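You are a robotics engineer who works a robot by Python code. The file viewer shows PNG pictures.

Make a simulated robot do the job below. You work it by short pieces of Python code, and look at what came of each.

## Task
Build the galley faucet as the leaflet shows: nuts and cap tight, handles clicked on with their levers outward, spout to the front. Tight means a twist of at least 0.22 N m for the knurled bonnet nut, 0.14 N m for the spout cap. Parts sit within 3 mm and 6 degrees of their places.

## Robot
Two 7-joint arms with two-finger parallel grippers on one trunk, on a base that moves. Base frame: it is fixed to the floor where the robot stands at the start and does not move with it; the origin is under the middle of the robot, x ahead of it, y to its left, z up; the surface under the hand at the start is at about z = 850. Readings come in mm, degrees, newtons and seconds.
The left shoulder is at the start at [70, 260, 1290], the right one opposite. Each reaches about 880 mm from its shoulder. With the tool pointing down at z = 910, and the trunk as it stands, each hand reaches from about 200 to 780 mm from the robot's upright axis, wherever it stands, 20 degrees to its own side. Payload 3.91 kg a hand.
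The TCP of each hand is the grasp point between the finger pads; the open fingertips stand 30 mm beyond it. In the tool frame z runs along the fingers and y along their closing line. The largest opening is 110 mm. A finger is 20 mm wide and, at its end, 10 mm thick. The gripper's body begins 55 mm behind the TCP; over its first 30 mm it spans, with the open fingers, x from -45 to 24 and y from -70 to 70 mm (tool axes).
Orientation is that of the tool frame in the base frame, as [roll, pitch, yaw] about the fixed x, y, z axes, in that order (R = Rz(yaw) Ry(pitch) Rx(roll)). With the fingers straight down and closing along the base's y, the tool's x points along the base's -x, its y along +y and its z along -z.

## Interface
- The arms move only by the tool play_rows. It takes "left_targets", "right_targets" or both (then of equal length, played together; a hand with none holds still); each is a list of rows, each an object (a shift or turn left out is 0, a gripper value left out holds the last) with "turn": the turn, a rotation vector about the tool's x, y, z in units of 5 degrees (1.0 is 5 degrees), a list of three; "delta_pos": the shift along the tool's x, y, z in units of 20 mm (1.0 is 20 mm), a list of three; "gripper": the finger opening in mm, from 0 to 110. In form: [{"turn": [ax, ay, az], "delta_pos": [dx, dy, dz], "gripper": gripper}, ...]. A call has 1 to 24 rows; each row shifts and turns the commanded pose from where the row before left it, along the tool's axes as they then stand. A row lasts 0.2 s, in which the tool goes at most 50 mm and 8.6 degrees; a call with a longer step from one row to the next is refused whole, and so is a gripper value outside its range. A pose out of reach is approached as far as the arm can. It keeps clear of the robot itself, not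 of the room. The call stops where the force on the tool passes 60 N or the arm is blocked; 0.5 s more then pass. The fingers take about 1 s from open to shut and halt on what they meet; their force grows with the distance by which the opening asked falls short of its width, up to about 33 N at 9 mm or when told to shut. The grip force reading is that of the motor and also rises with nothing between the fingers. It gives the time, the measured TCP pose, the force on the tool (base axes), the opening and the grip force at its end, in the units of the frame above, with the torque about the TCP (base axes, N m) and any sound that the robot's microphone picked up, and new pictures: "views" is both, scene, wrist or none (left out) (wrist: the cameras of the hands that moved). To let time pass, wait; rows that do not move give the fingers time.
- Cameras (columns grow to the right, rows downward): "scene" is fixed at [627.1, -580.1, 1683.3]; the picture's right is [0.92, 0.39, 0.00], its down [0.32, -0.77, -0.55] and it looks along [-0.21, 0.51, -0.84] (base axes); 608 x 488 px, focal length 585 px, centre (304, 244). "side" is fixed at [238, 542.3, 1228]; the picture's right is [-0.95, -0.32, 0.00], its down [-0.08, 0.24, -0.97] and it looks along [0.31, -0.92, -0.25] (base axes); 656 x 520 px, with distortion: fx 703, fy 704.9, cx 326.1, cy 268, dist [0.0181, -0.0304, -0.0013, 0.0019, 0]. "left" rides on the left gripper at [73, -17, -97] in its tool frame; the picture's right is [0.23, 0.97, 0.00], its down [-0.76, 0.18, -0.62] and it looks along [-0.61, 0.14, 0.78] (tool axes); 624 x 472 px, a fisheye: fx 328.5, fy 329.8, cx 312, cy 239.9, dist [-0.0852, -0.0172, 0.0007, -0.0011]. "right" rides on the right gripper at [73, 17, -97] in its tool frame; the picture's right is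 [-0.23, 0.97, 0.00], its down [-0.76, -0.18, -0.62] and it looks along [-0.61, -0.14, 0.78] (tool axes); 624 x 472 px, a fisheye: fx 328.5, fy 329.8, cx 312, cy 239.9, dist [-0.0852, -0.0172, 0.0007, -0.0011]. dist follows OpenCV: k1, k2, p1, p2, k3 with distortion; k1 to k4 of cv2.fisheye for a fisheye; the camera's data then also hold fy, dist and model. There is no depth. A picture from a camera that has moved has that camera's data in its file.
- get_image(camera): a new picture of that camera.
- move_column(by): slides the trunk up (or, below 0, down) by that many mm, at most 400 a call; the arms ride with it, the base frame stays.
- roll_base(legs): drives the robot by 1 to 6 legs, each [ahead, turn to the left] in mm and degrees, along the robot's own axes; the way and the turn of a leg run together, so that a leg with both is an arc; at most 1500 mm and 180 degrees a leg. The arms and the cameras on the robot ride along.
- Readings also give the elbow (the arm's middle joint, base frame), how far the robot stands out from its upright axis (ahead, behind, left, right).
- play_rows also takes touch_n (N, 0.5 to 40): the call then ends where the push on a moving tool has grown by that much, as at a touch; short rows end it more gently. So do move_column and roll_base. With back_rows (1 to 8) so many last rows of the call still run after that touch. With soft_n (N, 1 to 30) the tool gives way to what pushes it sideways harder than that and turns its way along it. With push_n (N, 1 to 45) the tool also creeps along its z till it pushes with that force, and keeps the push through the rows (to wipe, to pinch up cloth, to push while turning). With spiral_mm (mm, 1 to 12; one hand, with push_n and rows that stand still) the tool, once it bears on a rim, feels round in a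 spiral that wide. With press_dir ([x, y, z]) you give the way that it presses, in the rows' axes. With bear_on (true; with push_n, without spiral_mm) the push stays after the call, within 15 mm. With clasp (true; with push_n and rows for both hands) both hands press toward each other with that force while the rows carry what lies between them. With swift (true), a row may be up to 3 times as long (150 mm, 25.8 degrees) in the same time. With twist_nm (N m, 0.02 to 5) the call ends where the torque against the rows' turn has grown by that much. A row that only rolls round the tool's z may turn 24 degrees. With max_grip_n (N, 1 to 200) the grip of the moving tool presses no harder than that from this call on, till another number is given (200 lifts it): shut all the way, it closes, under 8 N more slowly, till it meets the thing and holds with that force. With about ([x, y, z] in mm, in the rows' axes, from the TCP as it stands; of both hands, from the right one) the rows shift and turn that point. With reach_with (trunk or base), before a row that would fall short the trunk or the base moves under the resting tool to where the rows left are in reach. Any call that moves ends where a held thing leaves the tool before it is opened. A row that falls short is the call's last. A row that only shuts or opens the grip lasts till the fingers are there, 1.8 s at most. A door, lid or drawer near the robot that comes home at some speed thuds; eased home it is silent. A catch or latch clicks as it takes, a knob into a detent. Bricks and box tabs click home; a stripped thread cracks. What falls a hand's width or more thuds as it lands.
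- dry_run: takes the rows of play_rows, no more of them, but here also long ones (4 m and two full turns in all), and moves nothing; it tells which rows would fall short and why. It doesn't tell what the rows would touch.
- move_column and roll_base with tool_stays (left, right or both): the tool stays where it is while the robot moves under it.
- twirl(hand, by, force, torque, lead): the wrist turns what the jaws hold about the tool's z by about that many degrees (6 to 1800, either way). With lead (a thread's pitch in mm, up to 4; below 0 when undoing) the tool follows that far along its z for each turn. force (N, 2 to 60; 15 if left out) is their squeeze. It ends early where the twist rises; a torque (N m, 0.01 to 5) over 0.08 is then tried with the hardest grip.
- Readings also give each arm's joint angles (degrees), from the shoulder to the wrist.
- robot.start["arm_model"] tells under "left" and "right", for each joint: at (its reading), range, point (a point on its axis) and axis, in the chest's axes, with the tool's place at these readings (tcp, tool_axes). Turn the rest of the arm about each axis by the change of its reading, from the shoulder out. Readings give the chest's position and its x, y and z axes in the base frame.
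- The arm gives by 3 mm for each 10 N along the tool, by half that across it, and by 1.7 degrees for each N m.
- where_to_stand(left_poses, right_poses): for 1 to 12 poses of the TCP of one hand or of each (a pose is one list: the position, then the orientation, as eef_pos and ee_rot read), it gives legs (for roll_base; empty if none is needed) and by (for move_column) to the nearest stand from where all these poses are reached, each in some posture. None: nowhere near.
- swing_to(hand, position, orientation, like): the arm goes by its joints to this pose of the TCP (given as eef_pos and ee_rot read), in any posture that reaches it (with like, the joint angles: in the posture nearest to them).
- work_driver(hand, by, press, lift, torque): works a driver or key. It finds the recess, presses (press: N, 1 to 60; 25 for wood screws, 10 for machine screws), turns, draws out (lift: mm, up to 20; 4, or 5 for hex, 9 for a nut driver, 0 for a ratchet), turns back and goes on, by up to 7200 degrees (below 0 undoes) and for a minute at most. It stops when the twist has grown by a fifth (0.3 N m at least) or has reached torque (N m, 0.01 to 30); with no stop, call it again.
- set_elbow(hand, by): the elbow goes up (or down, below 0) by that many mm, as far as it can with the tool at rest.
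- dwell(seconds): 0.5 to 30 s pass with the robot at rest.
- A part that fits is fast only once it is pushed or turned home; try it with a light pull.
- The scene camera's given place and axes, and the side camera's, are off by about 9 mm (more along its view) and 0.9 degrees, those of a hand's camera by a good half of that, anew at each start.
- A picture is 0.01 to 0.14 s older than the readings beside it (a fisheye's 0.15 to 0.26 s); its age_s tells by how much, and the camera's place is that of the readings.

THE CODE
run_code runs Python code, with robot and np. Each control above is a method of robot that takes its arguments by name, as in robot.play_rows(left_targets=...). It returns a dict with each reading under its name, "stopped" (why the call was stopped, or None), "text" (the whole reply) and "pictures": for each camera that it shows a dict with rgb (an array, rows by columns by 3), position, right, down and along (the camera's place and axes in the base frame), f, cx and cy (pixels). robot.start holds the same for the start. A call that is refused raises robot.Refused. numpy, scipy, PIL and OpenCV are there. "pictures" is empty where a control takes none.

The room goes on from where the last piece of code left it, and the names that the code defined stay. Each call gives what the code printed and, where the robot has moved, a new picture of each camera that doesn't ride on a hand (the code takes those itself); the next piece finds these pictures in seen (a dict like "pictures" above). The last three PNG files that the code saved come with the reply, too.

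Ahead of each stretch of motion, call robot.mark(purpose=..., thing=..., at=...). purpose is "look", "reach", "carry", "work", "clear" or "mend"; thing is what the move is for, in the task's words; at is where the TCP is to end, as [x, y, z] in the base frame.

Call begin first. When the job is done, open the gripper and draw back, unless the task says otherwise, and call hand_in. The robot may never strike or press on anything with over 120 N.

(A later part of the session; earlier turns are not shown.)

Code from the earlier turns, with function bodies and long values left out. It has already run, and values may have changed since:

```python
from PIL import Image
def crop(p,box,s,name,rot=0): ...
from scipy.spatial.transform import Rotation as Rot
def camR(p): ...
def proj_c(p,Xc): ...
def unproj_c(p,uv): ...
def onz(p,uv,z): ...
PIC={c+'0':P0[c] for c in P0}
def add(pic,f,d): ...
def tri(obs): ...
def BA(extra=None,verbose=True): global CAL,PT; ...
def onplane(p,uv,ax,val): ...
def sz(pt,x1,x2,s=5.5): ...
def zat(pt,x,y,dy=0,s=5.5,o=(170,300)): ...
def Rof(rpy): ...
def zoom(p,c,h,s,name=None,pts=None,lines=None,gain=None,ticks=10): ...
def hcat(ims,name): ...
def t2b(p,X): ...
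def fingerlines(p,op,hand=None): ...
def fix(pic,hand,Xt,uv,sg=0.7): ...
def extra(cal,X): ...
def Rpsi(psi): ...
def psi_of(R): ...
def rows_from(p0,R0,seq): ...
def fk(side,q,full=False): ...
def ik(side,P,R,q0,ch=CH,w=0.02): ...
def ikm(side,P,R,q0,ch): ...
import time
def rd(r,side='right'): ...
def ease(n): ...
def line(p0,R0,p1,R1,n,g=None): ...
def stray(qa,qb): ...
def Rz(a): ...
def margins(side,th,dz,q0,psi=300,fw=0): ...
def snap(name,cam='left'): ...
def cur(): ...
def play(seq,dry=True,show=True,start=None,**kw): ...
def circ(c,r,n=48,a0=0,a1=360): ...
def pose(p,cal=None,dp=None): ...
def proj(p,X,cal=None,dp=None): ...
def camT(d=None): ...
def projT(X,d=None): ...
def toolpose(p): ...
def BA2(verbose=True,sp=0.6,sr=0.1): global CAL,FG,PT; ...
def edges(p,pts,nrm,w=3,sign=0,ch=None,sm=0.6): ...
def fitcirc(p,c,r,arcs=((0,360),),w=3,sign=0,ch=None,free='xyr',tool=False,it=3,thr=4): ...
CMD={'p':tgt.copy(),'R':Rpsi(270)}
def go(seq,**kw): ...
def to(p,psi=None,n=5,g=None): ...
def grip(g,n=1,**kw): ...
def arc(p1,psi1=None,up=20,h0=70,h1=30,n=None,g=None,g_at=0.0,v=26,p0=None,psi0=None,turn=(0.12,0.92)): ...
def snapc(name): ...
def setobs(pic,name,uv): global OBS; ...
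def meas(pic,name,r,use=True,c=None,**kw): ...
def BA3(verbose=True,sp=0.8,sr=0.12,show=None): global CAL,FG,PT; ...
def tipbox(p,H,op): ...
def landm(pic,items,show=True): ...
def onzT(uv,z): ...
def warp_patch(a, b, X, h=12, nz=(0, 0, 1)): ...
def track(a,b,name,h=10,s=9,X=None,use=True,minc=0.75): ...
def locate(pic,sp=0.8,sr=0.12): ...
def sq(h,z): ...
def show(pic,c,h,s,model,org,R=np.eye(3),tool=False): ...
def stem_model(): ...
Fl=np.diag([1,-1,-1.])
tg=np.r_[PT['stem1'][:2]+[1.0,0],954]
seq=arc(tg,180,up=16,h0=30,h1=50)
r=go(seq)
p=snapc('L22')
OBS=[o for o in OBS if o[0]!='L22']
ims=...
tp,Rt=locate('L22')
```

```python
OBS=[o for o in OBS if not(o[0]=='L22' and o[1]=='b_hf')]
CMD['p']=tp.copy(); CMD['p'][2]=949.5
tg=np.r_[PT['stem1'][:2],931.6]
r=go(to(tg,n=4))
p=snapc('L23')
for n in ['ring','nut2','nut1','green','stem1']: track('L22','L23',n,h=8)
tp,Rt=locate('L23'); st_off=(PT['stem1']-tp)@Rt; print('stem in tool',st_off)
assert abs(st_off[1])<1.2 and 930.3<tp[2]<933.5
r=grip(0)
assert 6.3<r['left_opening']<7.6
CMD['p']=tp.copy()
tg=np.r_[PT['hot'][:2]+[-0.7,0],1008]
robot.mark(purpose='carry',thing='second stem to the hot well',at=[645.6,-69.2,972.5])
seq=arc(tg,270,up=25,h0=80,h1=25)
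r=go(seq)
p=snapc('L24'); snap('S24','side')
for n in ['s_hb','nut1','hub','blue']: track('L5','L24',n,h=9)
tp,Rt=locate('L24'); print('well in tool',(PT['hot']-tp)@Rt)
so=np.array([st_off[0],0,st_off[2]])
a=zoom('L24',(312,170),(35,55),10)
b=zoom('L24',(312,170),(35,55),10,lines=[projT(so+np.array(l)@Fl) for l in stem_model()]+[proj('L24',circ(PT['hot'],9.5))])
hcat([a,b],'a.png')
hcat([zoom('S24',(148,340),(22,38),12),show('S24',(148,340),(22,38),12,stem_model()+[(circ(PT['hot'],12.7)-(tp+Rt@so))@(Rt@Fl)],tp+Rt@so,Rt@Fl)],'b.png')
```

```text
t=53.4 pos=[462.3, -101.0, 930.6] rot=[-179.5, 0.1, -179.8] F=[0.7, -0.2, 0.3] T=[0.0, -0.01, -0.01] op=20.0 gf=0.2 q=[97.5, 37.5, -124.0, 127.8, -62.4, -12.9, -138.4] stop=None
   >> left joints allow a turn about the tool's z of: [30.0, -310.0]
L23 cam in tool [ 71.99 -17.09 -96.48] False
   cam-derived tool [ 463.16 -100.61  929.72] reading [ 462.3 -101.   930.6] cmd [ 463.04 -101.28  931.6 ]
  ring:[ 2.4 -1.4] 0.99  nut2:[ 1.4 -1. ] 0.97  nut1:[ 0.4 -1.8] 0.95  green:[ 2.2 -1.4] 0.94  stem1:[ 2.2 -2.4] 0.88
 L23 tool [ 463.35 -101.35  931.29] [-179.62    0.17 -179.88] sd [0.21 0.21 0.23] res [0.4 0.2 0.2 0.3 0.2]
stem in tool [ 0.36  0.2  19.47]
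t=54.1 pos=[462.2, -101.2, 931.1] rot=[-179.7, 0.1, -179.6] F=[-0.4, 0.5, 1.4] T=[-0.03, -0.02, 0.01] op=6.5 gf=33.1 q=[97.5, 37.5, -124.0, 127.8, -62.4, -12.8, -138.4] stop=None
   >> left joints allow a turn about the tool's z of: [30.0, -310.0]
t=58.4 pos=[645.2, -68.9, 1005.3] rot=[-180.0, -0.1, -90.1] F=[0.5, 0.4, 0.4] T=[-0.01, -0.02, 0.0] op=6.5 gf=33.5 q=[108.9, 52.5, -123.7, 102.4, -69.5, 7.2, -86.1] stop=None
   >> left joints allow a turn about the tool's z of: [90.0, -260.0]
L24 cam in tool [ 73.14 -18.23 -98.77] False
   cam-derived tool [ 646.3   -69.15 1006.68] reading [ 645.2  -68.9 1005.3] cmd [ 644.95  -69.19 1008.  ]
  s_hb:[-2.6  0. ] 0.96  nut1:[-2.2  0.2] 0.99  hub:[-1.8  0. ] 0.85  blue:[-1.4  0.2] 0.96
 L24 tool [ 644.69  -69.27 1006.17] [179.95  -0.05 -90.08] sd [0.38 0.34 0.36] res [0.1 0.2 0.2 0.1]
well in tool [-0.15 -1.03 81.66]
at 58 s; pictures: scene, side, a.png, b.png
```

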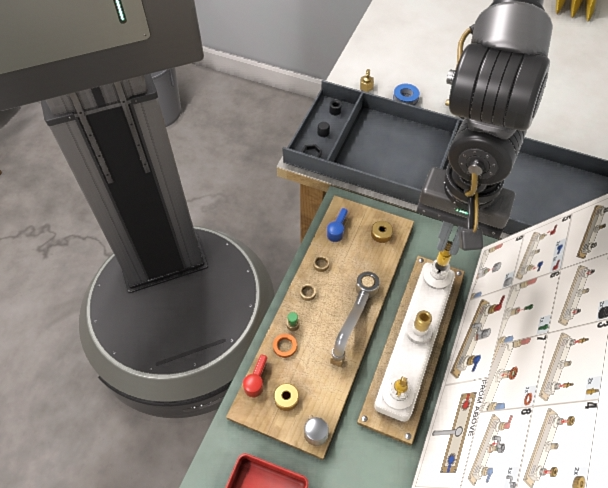

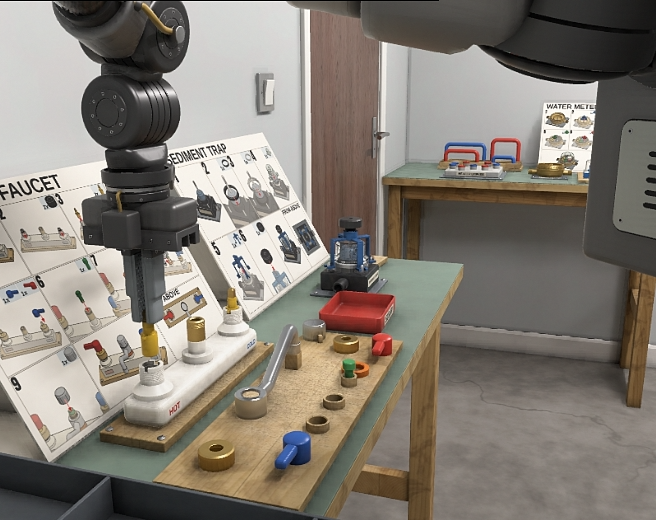

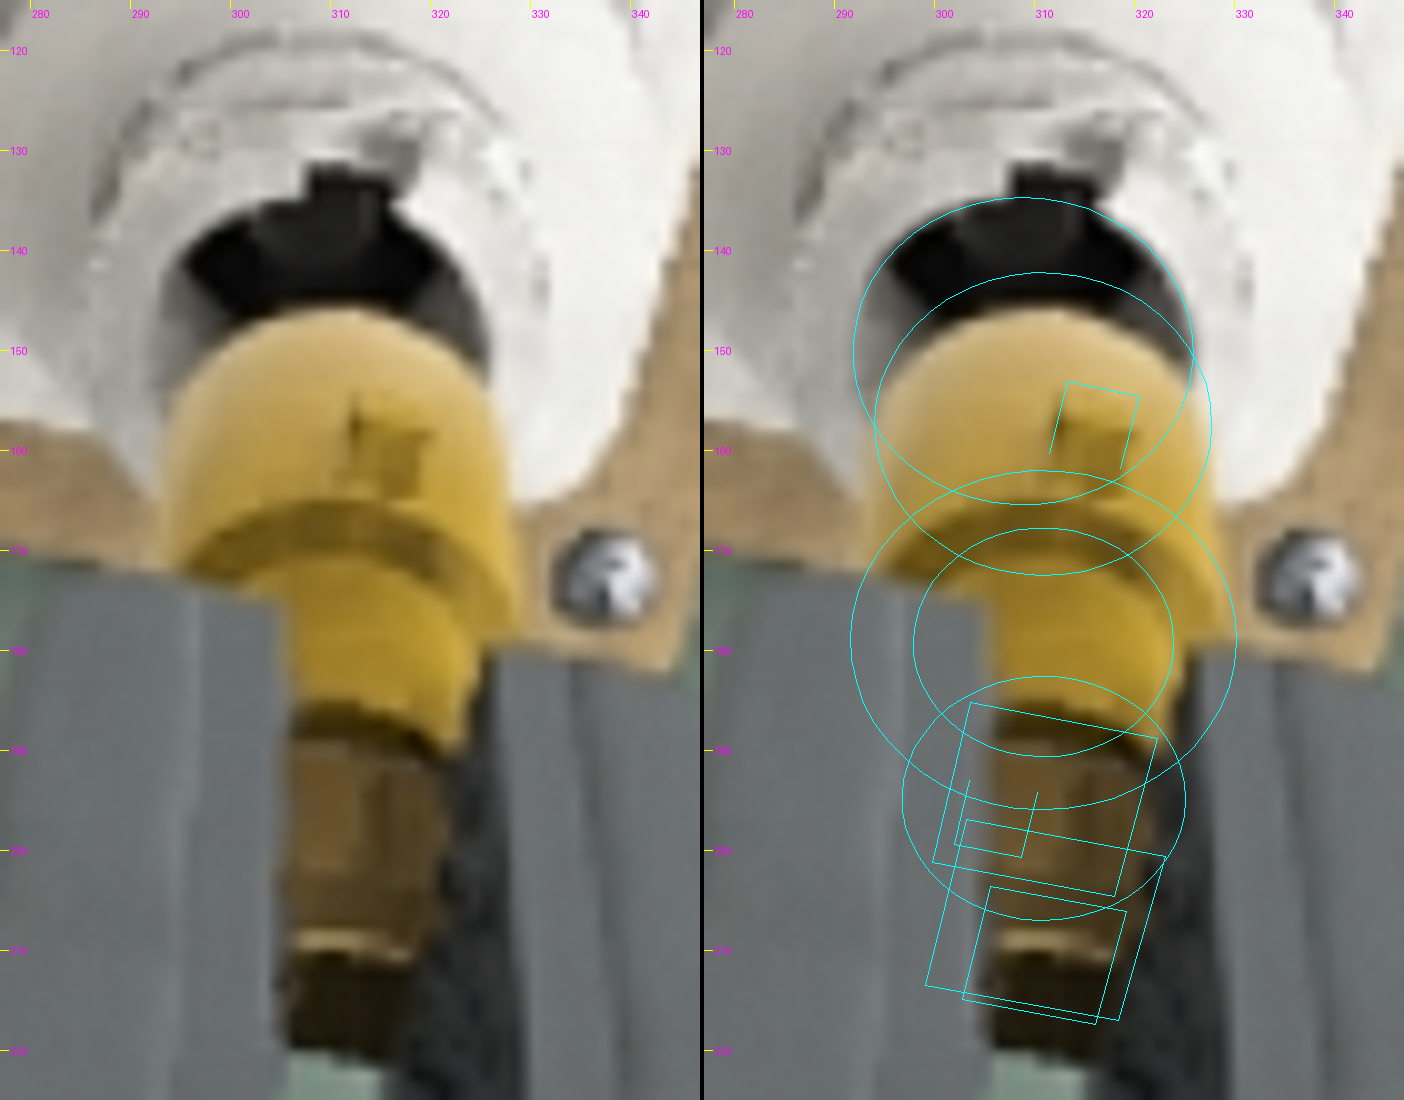

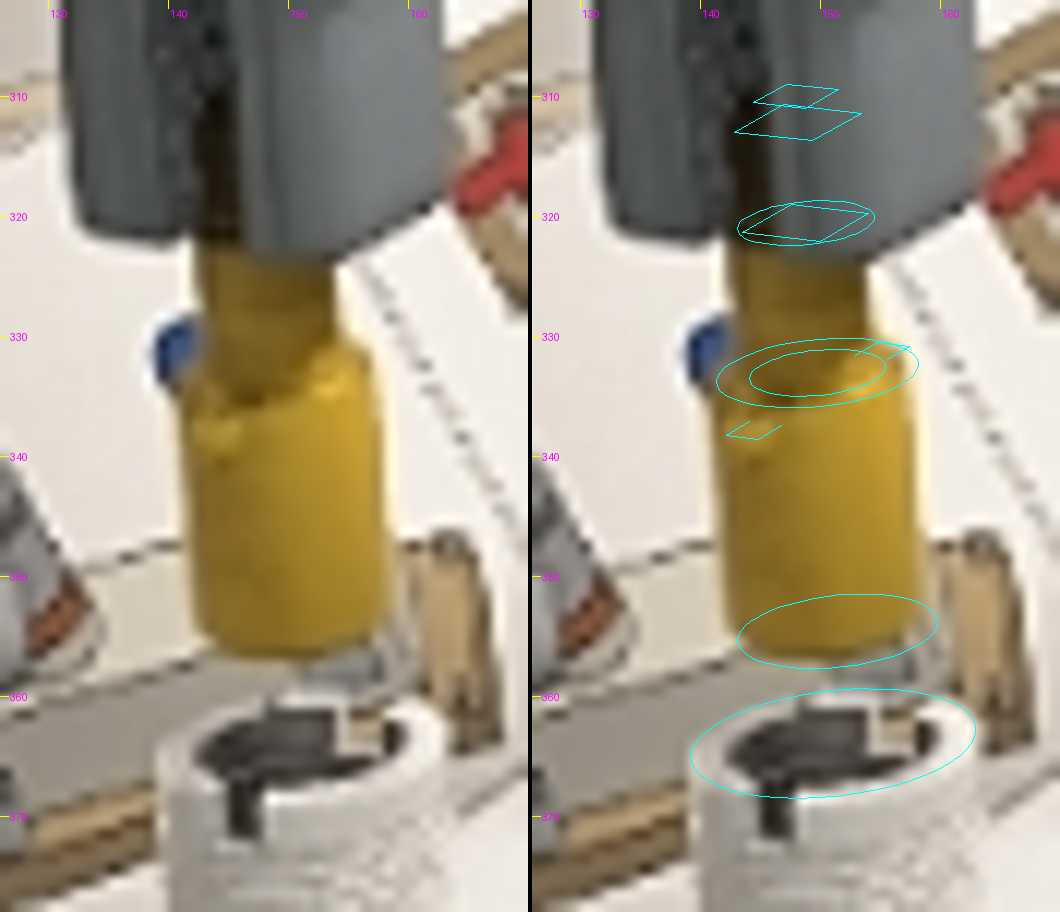

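```python
CMD['p']=tp.copy(); c=tp.copy()
d=np.array([0.7,-0.3,0])
zs=[-3,-7,-10,-12,-14,-16,-19,-22,-25,-28,-30.5,-32,-33.5,-35,-36.5,-38,-39.5,-41]
r=go([(c+d+[0,0,z],Rpsi(270),None) for z in zs],touch_n=4.0)
p=snapc('L25'); snap('S25','side')
for n in ['s_hb','nut1','hub','blue']: track('L5','L25',n,h=9)
tp,Rt=locate('L25'); print('well in tool',(PT['hot']-tp)@Rt)
a=zoom('L25',(312,170),(35,55),10)
hcat([a,zoom('S25',(150,362),(22,35),14)],'a.png')
```

```text
t=62.5 pos=[645.8, -68.7, 971.1] rot=[-180.0, -0.1, -90.1] F=[0.0, -0.1, 1.0] T=[0.0, -0.02, 0.0] op=6.5 gf=32.9 q=[104.0, 52.0, -123.9, 100.7, -66.0, 4.3, -87.0] stop=stopped in row 18 (left hand): the force on the tool changed by as much as was asked; the commanded pose now lies on the row's line, as far along as the tool got
   >> left joints allow a turn about the tool's z of: [90.0, -260.0]
   >> stopped in row 18 (left hand): the force on the tool changed by as much as was asked; the commanded pose now lies on the row's line, as far along as the tool got
L25 cam in tool [ 75.04 -15.83 -97.17] False
   cam-derived tool [644.54 -70.82 970.9 ] reading [645.8 -68.7 971.1] cmd [645.39 -69.57 965.17]
  s_hb:[ 1.2 -1.2] 0.96  nut1:[ 1.4 -0.8] 0.99  hub:[ 1.6 -1.2] 0.98  blue:[ 1.2 -0.8] 0.99
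 L25 tool [645.28 -69.55 970.79] [-179.97   -0.03  -90.19] sd [0.32 0.32 0.3 ] res [0.1 0.  0.1 0. ]
well in tool [-0.39 -0.34 46.28]
at 62 s; pictures: scene, side, a.png
```

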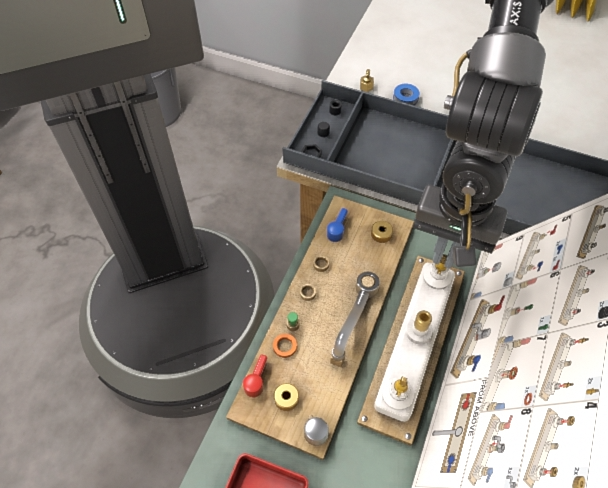

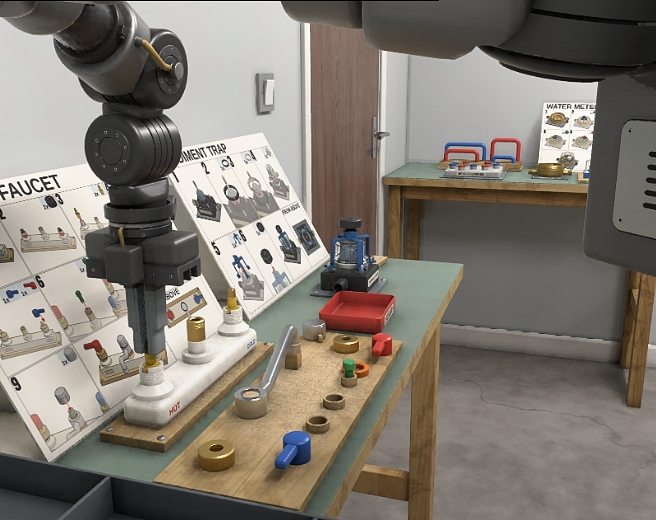

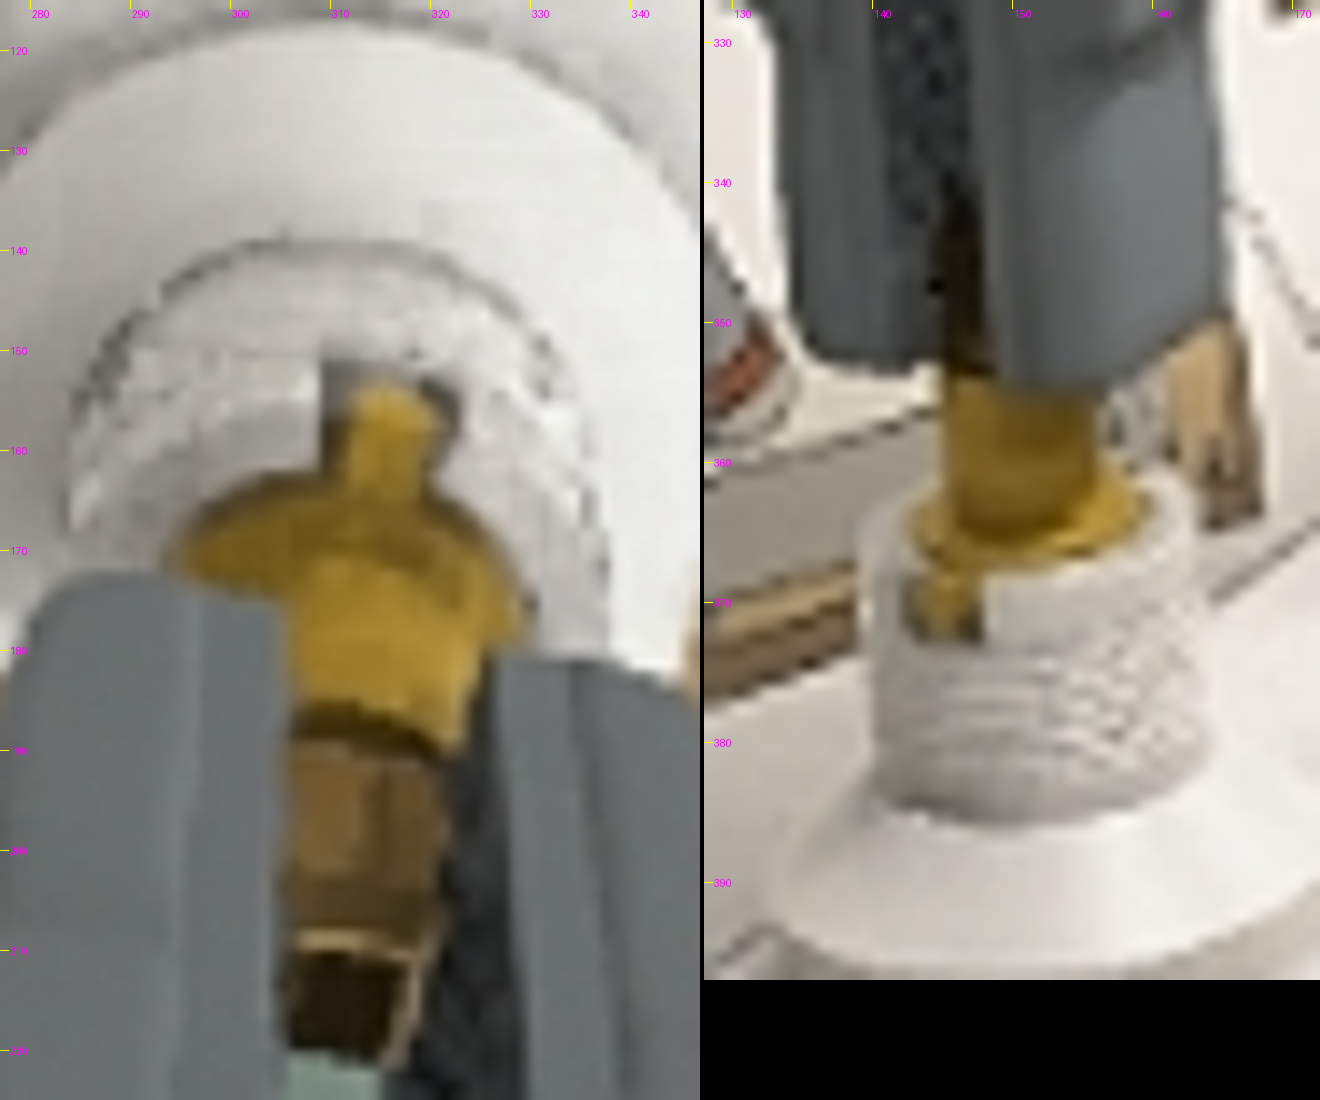

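```python
robot.mark(purpose='clear',thing='second stem',at=tp.round(1).tolist())
r=grip(20,n=2)
p=snapc('L26')
for n in ['s_hb','nut1','hub','blue']: track('L25','L26',n,h=9)
tp,Rt=locate('L26'); CMD['p']=tp.copy()
tg=np.r_[PT['nut1'][:2]+[0.5,0],925]
robot.mark(purpose='reach',thing='first bonnet nut',at=[535.8,-4.2,893.5])
seq=arc(tg,360,up=18,h0=25,h1=65,g=52,g_at=0.1); print(np.array([s[0] for s in seq]).round(0).tolist())
r=go(seq)
p=snapc('L27'); snap('S27','side'); snap('C27','scene')
Image.fromarray(p['rgb']).resize((1248,944),Image.BICUBIC).save('b.png')
hcat([show('L21',(312,180),(28,45),10,stem_model(),np.r_[PT['cold'][:2],952.5],Rz(90)),show('L26',(312,180),(28,45),10,stem_model(),np.r_[PT['hot'][:2],952.5],Rz(90))],'a.png')
hcat([show('S27',(150,358),(18,24),18,stem_model()[:6],np.r_[PT['hot'][:2],952.5],Rz(90)),show('S27',(231,304),(18,24),18,stem_model()[:6],np.r_[PT['cold'][:2],952.5],Rz(90))],'c.png')
```

```text
t=63.2 pos=[645.9, -68.8, 970.9] rot=[-180.0, -0.1, -90.1] F=[-0.1, 0.0, -0.1] T=[-0.02, 0.03, -0.04] op=19.7 gf=0.0 q=[104.0, 52.0, -123.9, 100.7, -66.0, 4.3, -87.0] stop=None
   >> left joints allow a turn about the tool's z of: [90.0, -260.0]
L26 cam in tool [ 75.04 -15.83 -97.17] False
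   cam-derived tool [644.61 -70.9  970.72] reading [645.9 -68.8 970.9] cmd [645.39 -69.57 965.17]
  s_hb:[ 1.2 -1.2] 0.97  nut1:[ 1.6 -0.6] 0.99  hub:[ 1.8 -1. ] 0.98  blue:[ 1.4 -0.6] 1.00
 L26 tool [645.39 -69.59 970.44] [-179.96   -0.02  -90.18] sd [0.32 0.32 0.31] res [0.1 0.1 0.  0. ]
[[645.0, -70.0, 974.0], [645.0, -70.0, 980.0], [645.0, -70.0, 987.0], [642.0, -68.0, 994.0], [634.0, -63.0, 998.0], [625.0, -57.0, 998.0], [614.0, -51.0, 997.0], [603.0, -44.0, 995.0], [592.0, -38.0, 991.0], [581.0, -31.0, 986.0], [571.0, -25.0, 980.0], [561.0, -19.0, 973.0], [553.0, -14.0, 966.0], [547.0, -10.0, 958.0], [542.0, -7.0, 949.0], [539.0, -6.0, 941.0], [537.0, -5.0, 934.0], [536.0, -4.0, 929.0], [536.0, -4.0, 925.0]]
t=67.5 pos=[535.7, -2.2, 924.2] rot=[179.6, 0.4, 0.0] F=[-0.9, 0.4, -0.4] T=[0.02, 0.02, 0.0] op=51.7 gf=0.1 q=[94.7, 60.6, -120.6, 125.4, -66.2, -12.8, 17.5] stop=None
   >> left joints allow a turn about the tool's z of: [190.0, -150.0]
L27 cam in tool [ 72.82 -13.92 -98.01] False
   cam-derived tool [535.58  -5.07 924.82] reading [535.7  -2.2 924.2] cmd [536.34  -4.15 925.  ]
at 68 s; pictures: scene, side, b.png, a.png, c.png
```

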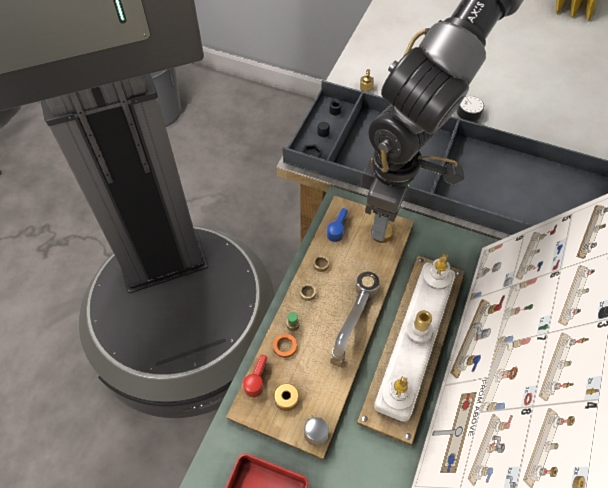

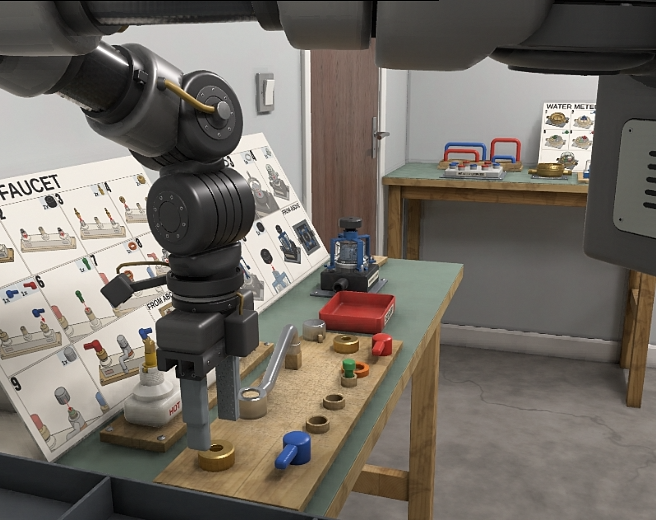

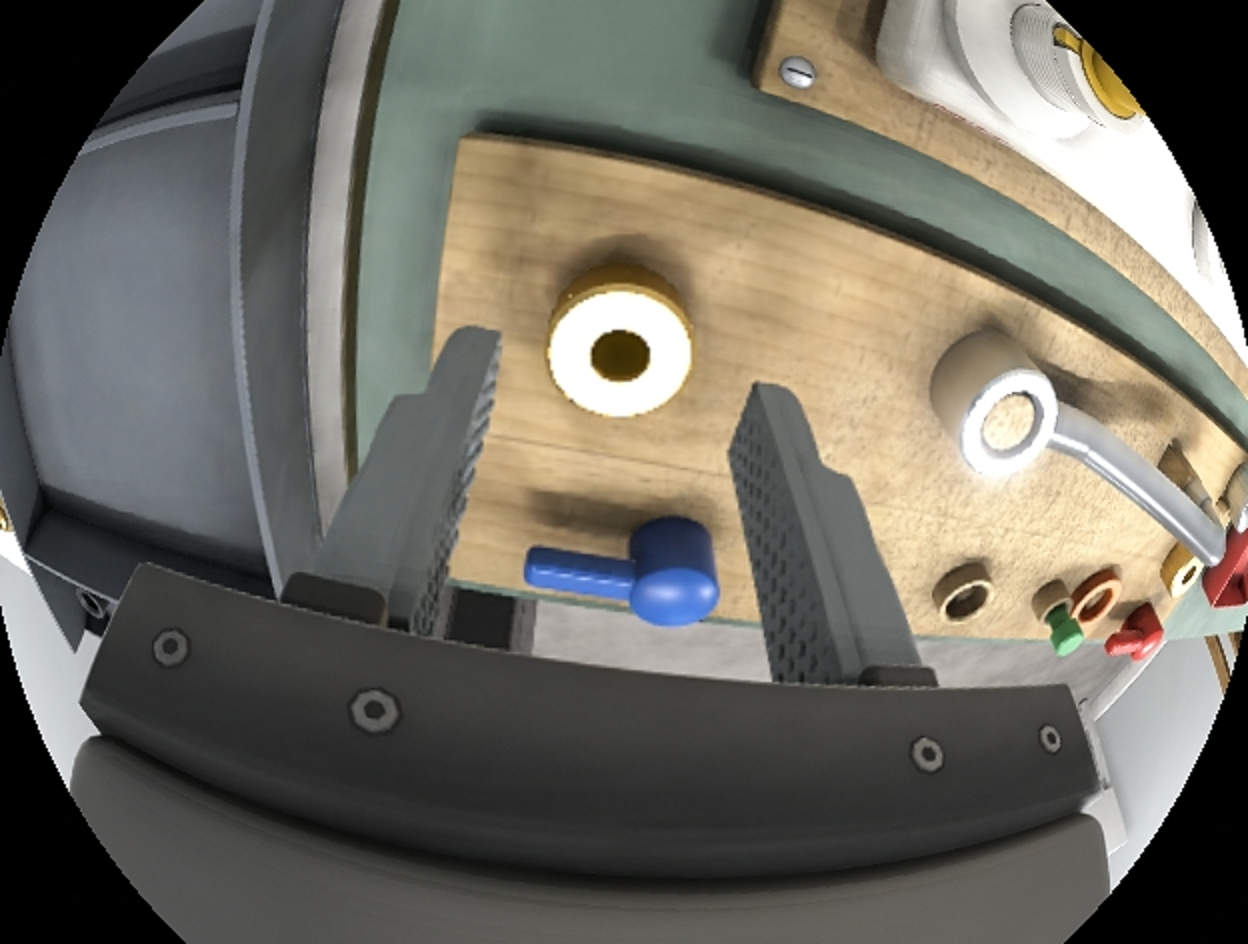

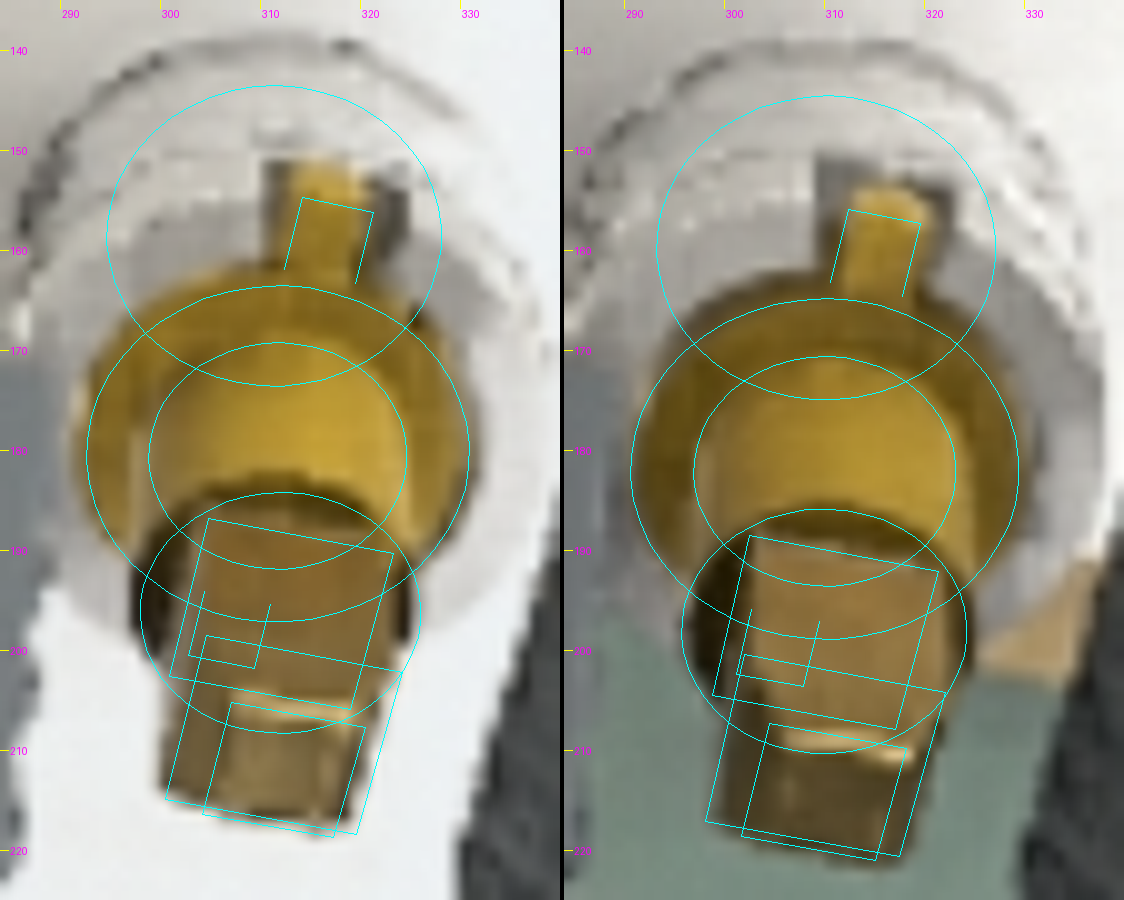

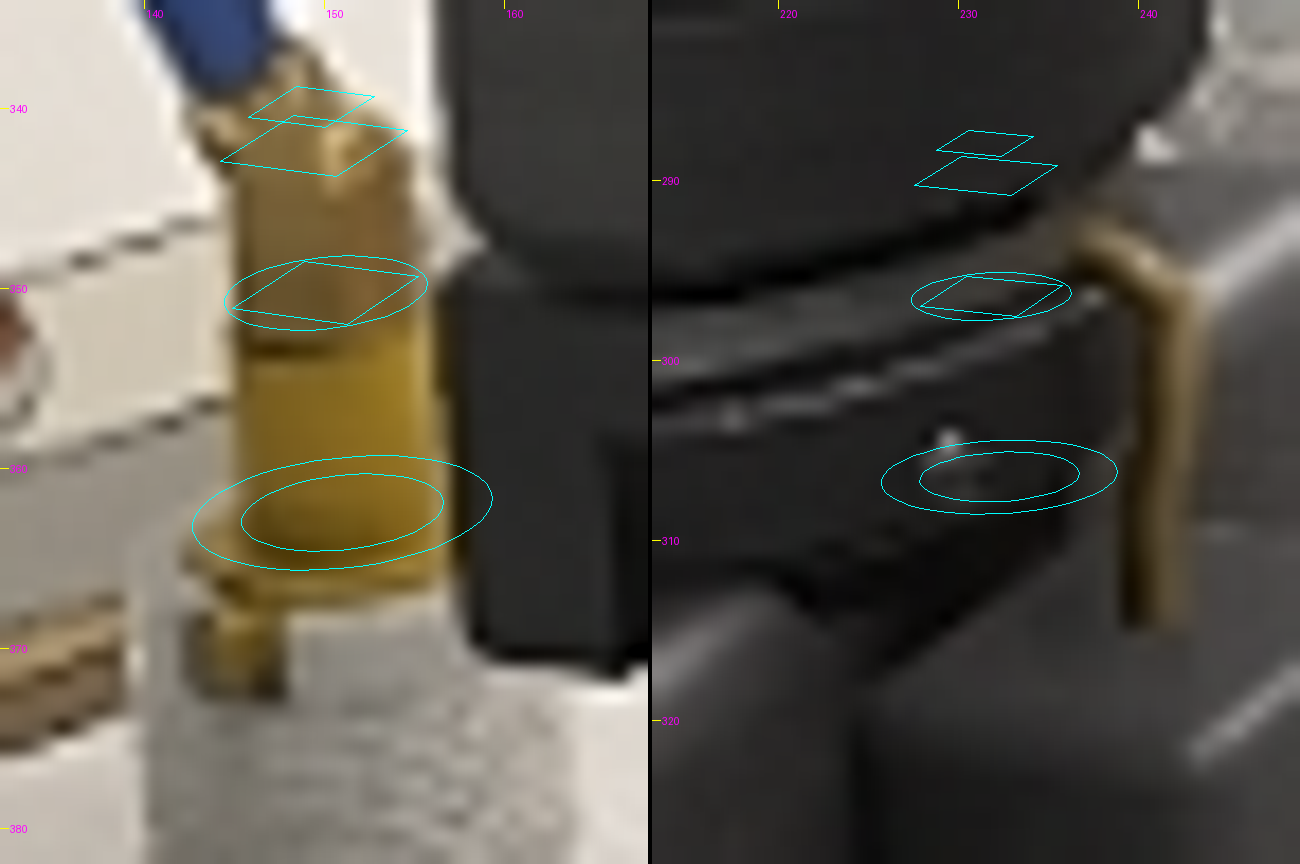

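```python
P=PIC['L27']
ims=[meas('L27','nut1',6.9,c=onz(P,(310,178),PT['nut1'][2]),w=2,sign=1),meas('L27','hub',11.6,c=onz(P,(505,210),PT['hub'][2]),w=2,sign=1),meas('L27','ring',11.6,c=onz(P,(547,302),PT['ring'][2]),w=1.5,use=False),meas('L27','blue',13.3,c=onz(P,(337.5,298),PT['blue'][2]),w=2.5,arcs=[(100,250)],free='xy',use=False)]
hcat(ims,'a.png')
print(fitcirc('L27',PT['nut1']+[0,-1.5,-1.5],18,arcs=[(90,270)],w=4)[0],fitcirc('L27',PT['nut1']+[0,-1.5,-15.5],18,arcs=[(-60,60)],w=3)[0])
hcat([zoom('L27',(399,36),14,10),zoom('L27',(534,320),14,10),zoom('L27',(595,286),14,10),zoom('L27',(338,295),28,5)],'b.png')
zoom('L27',(545,35),(50,35),12,'c.png')
```

```text
L27 nut1 [534.55  -5.09 876.14   6.98] 0.05 [310.22 178.24]
L27 hub [ 546.49 -114.34  884.04   11.53] 0.12 [506.41 213.02]
L27 ring [ 463.56 -259.    867.42   11.77] 0.22 [547.95 302.96]
L27 blue [460.8  -37.65 882.03  13.3 ] 0.14 [336.77 299.88]
[533.57  -5.18 874.64  16.86] [534.86  -4.99 860.64  17.78]
at 68 s; pictures: a.png, b.png, c.png
```

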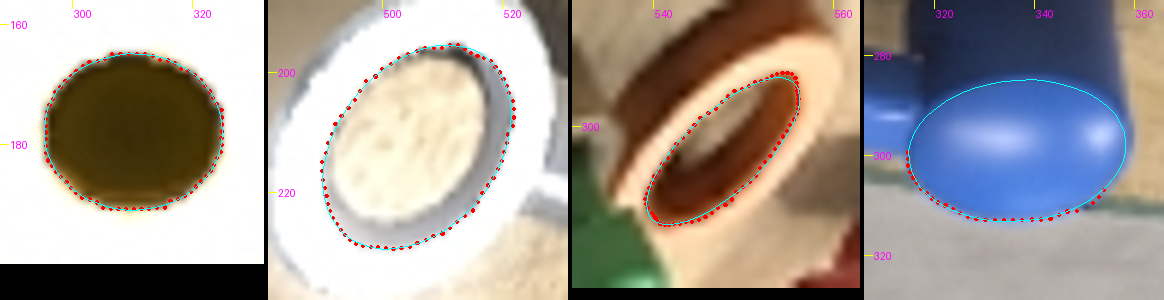

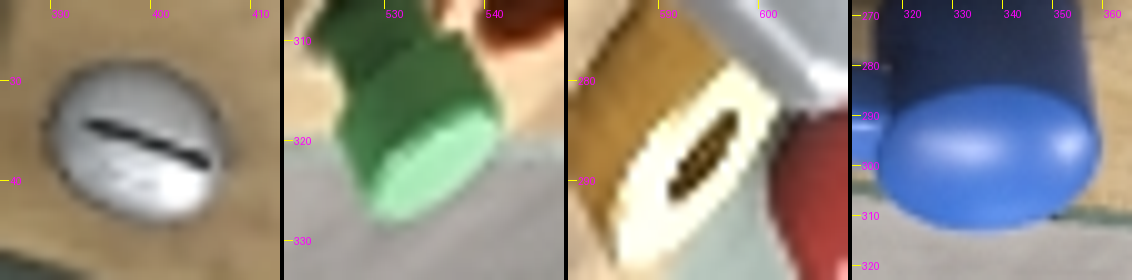

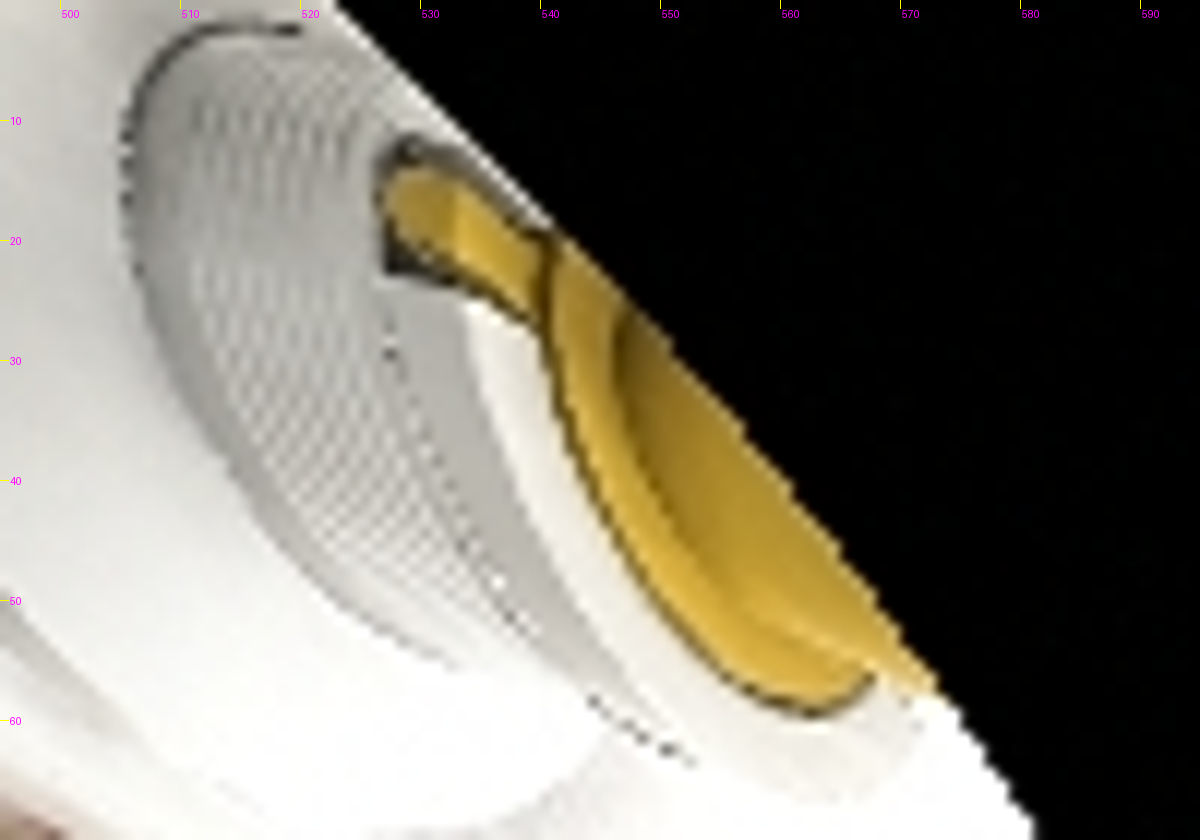

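```python
setobs('L27','s_hf',(398.5,36.1));setobs('L27','green',(534.9,322.3));setobs('L27','nut2',(594.6,287.5));setobs('L27','blue',(337.3,298.7));setobs('L27','ring',(547.7,302.7))
OBS_ALL=list(OBS)
OBS=[o for o in OBS if o[0] not in ('L12','L13','L16','L18','L19','L20','L21','L23','L24','L25','L26')]
t0=time.time();BA3(verbose=False);print(time.time()-t0)
for n in ['hot','cold','post','ring','green','hub','nut1','nut2','red','blue','cap','b_hf','b_cf']: print(n,PT[n])
tp,Rt=toolpose('L27'); print(tp,Rot.from_matrix(Rt).as_euler('xyz',degrees=True),(PT['nut1']-tp)@Rt)
CMD['p']=tp.copy()
tg=np.r_[PT['nut1'][:2],894.0]
r=go(to(tg,n=5,g=45))
p=snapc('L28')
for n in ['nut1','hub','s_hf','blue','green']: track('L27','L28',n,h=(18 if n=='nut1' else 10))
tp,Rt=locate('L28'); print('nut in tool',(PT['nut1']-tp)@Rt)
print(fitcirc('L28',(PT['nut1']-tp)@Rt,6.9,tool=True,w=2.5,sign=1)[0])
zoom('L28',(312,200),(75,60),8,'a.png')
```

```text
left [ 1.15 -2.56  9.49  0.25 -0.31  0.6 ] [0.21 0.44 0.68 0.08 0.07 0.07] FG [ 0.83  9.8  29.97] [0.14 0.16 0.59] cost 138.4
7.276176691055298
hot [645.45 -68.99 924.47]
cold [ 645.67 -272.96  924.61]
post [ 645.44 -170.91  942.56]
ring [ 465.85 -255.86  867.44]
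green [ 463.35 -218.8   890.32]
hub [ 547.35 -112.9   884.04]
nut1 [535.58  -4.12 876.06]
nut2 [ 500.34 -329.07  876.01]
red [ 450.16 -333.08  882.03]
blue [463.16 -37.03 881.82]
cap [ 557.86 -358.16  883.18]
b_hf [431.77  43.69 860.21]
b_cf [ 431.64 -385.5   860.11]
[536.18  -4.22 924.22] [179.77   0.42  -0.07] [-0.24 -0.29 48.16]
t=68.8 pos=[536.5, -3.8, 895.4] rot=[179.7, 0.4, 0.0] F=[-0.7, -0.7, 0.2] T=[-0.03, 0.02, 0.03] op=44.8 gf=0.0 q=[91.5, 59.2, -123.1, 122.3, -61.6, -15.4, 14.9] stop=None
   >> left joints allow a turn about the tool's z of: [190.0, -150.0]
L28 cam in tool [ 72.53 -17.09 -96.9 ] False
   cam-derived tool [536.09  -3.49 894.88] reading [536.5  -3.8 895.4] cmd [535.58  -4.12 894.  ]
  nut1:[-0.8 -2.2] 0.95  hub:[-2.6 -2. ] 0.91  s_hf:[-1.6  0.4] 0.98  blue:[-3.2 -4.2] 0.43  green:[-1.2 -1.6] 0.74
 L28 tool [536.32  -3.68 896.66] [179.73   0.47  -0.04] sd [0.22 0.2  0.24] res [0.1 0.3 0.2]
nut in tool [-0.57  0.35 20.61]
[-0.77  0.4  20.61  6.98]
at 69 s; pictures: scene, side, a.png
```

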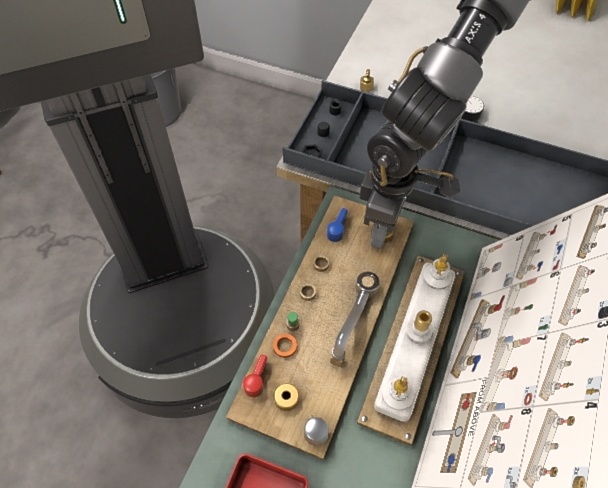

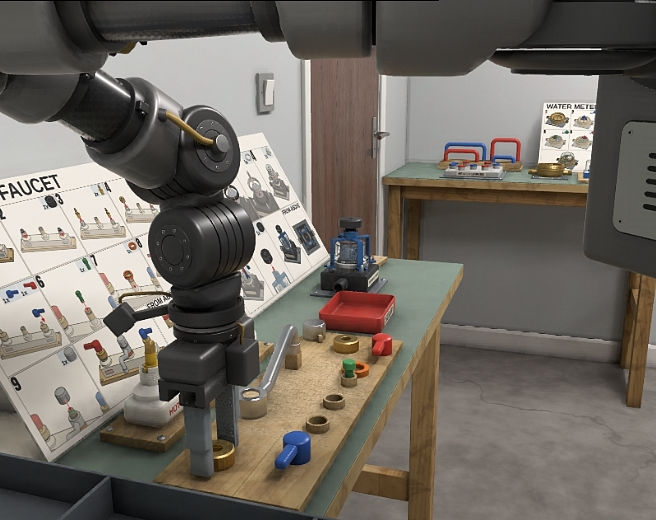

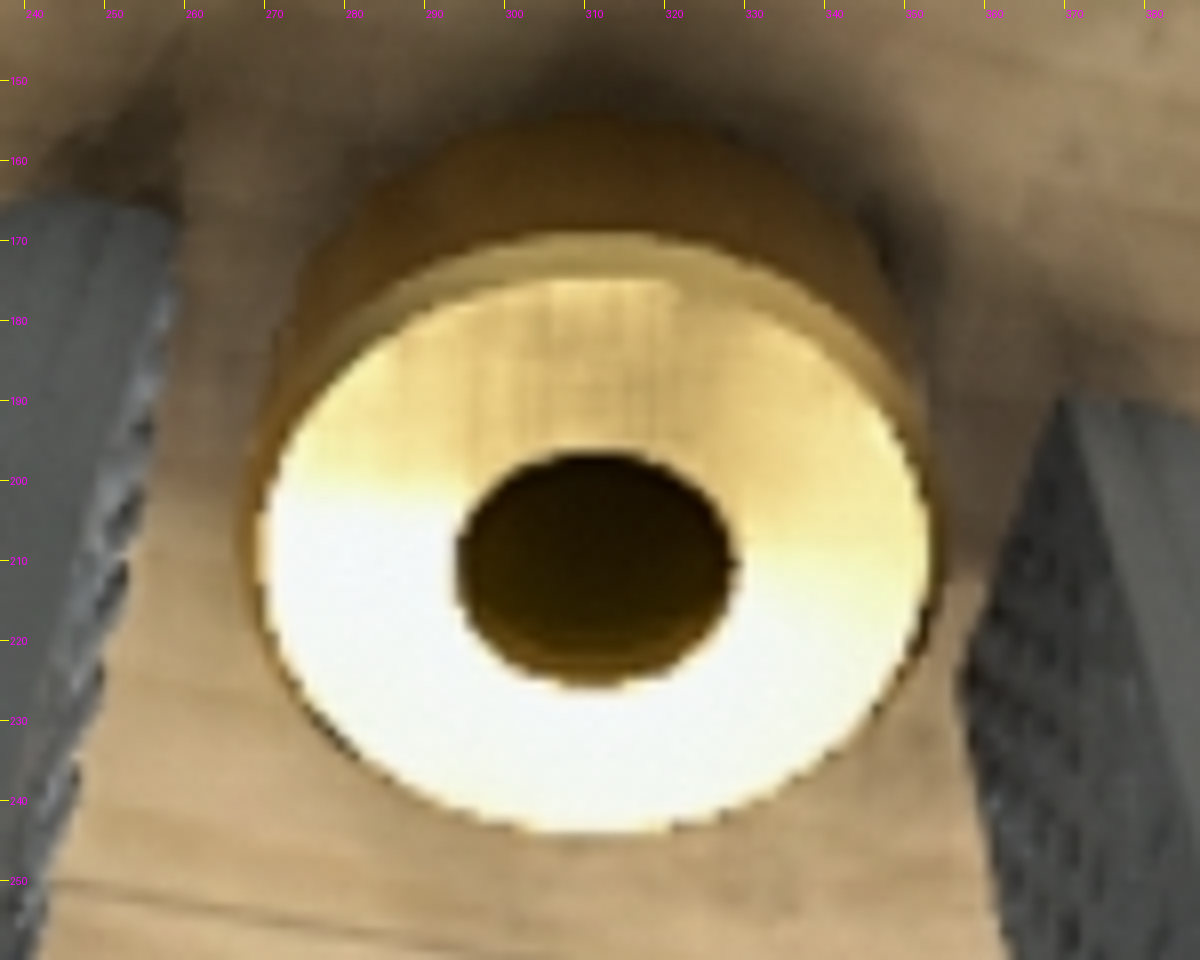

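```python
CMD['p']=tp.copy(); CMD['p'][2]=896.2
tg=CMD['p']+[-0.5,-0.3,-2.2]
r=go([(tg,Rpsi(360),None)],show=False)
r=grip(0)
p=snapc('L29')
for n in ['hub','s_hf','green']: track('L28','L29',n,h=10)
tp,Rt=locate('L29'); nz=((PT['nut1']-tp)@Rt)[2]
print('nut in tool',fitcirc('L29',[0,0,nz],6.9,tool=True,w=3,sign=1)[0])
assert 33<r['left_opening']<37
tg=np.r_[PT['hot'][:2]+[-0.5,0],996]
robot.mark(purpose='carry',thing='first bonnet nut onto the hot stem',at=[645.5,-69,951])
seq=arc(tg,450,up=25,h0=95,h1=18); print(np.array([s[0] for s in seq]).round(0).tolist())
r=go(seq)
p=snapc('L30'); snap('S30','side')
Image.fromarray(p['rgb']).resize((1248,944),Image.BICUBIC).save('a.png')
zoom('L30',(312,185),(60,70),8,'b.png')
```

```text
t=70.1 pos=[535.5, -4.1, 893.4] rot=[179.7, 0.4, -0.1] F=[-0.1, 0.2, 0.2] T=[0.03, 0.03, -0.02] op=34.9 gf=32.7 q=[91.0, 59.0, -123.1, 122.1, -61.3, -15.7, 14.8] stop=None
   >> left joints allow a turn about the tool's z of: [190.0, -150.0]
L29 cam in tool [ 74.   -16.02 -97.  ] False
   cam-derived tool [536.57  -5.17 893.03] reading [535.5  -4.1 893.4] cmd [535.82  -3.98 894.  ]
  hub:[3.2 1.4] 0.99  s_hf:[ 4.6 -0.6] 0.98  green:[1.4 1.2] 0.92
 L29 tool [535.66  -4.16 891.55] [179.8    0.47  -0.11] sd [0.21 0.19 0.31] res [0.1 0.2 0.1]
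nut in tool [-0.05 -0.01 15.49  7.05]
[[536.0, -4.0, 898.0], [536.0, -4.0, 904.0], [536.0, -4.0, 912.0], [536.0, -4.0, 922.0], [537.0, -4.0, 933.0], [539.0, -6.0, 945.0], [543.0, -8.0, 958.0], [550.0, -12.0, 970.0], [559.0, -18.0, 980.0], [569.0, -24.0, 989.0], [581.0, -31.0, 996.0], [592.0, -38.0, 1001.0], [604.0, -44.0, 1003.0], [614.0, -51.0, 1005.0], [624.0, -56.0, 1005.0], [632.0, -61.0, 1004.0], [639.0, -65.0, 1002.0], [643.0, -68.0, 1000.0], [645.0, -69.0, 996.0]]
t=74.2 pos=[646.1, -67.8, 993.8] rot=[-179.6, 0.3, 90.0] F=[-0.6, -0.9, 0.9] T=[0.0, 0.01, 0.0] op=35.0 gf=33.2 q=[101.8, 54.1, -114.6, 100.8, -73.8, 4.3, 91.9] stop=None
   >> left joints allow a turn about the tool's z of: [270.0, -80.0]
L30 cam in tool [ 70.89 -16.68 -97.56] False
   cam-derived tool [646.51 -69.6  993.82] reading [646.1 -67.8 993.8] cmd [644.95 -68.99 996.  ]
at 74 s; pictures: scene, side, a.png, b.png
```

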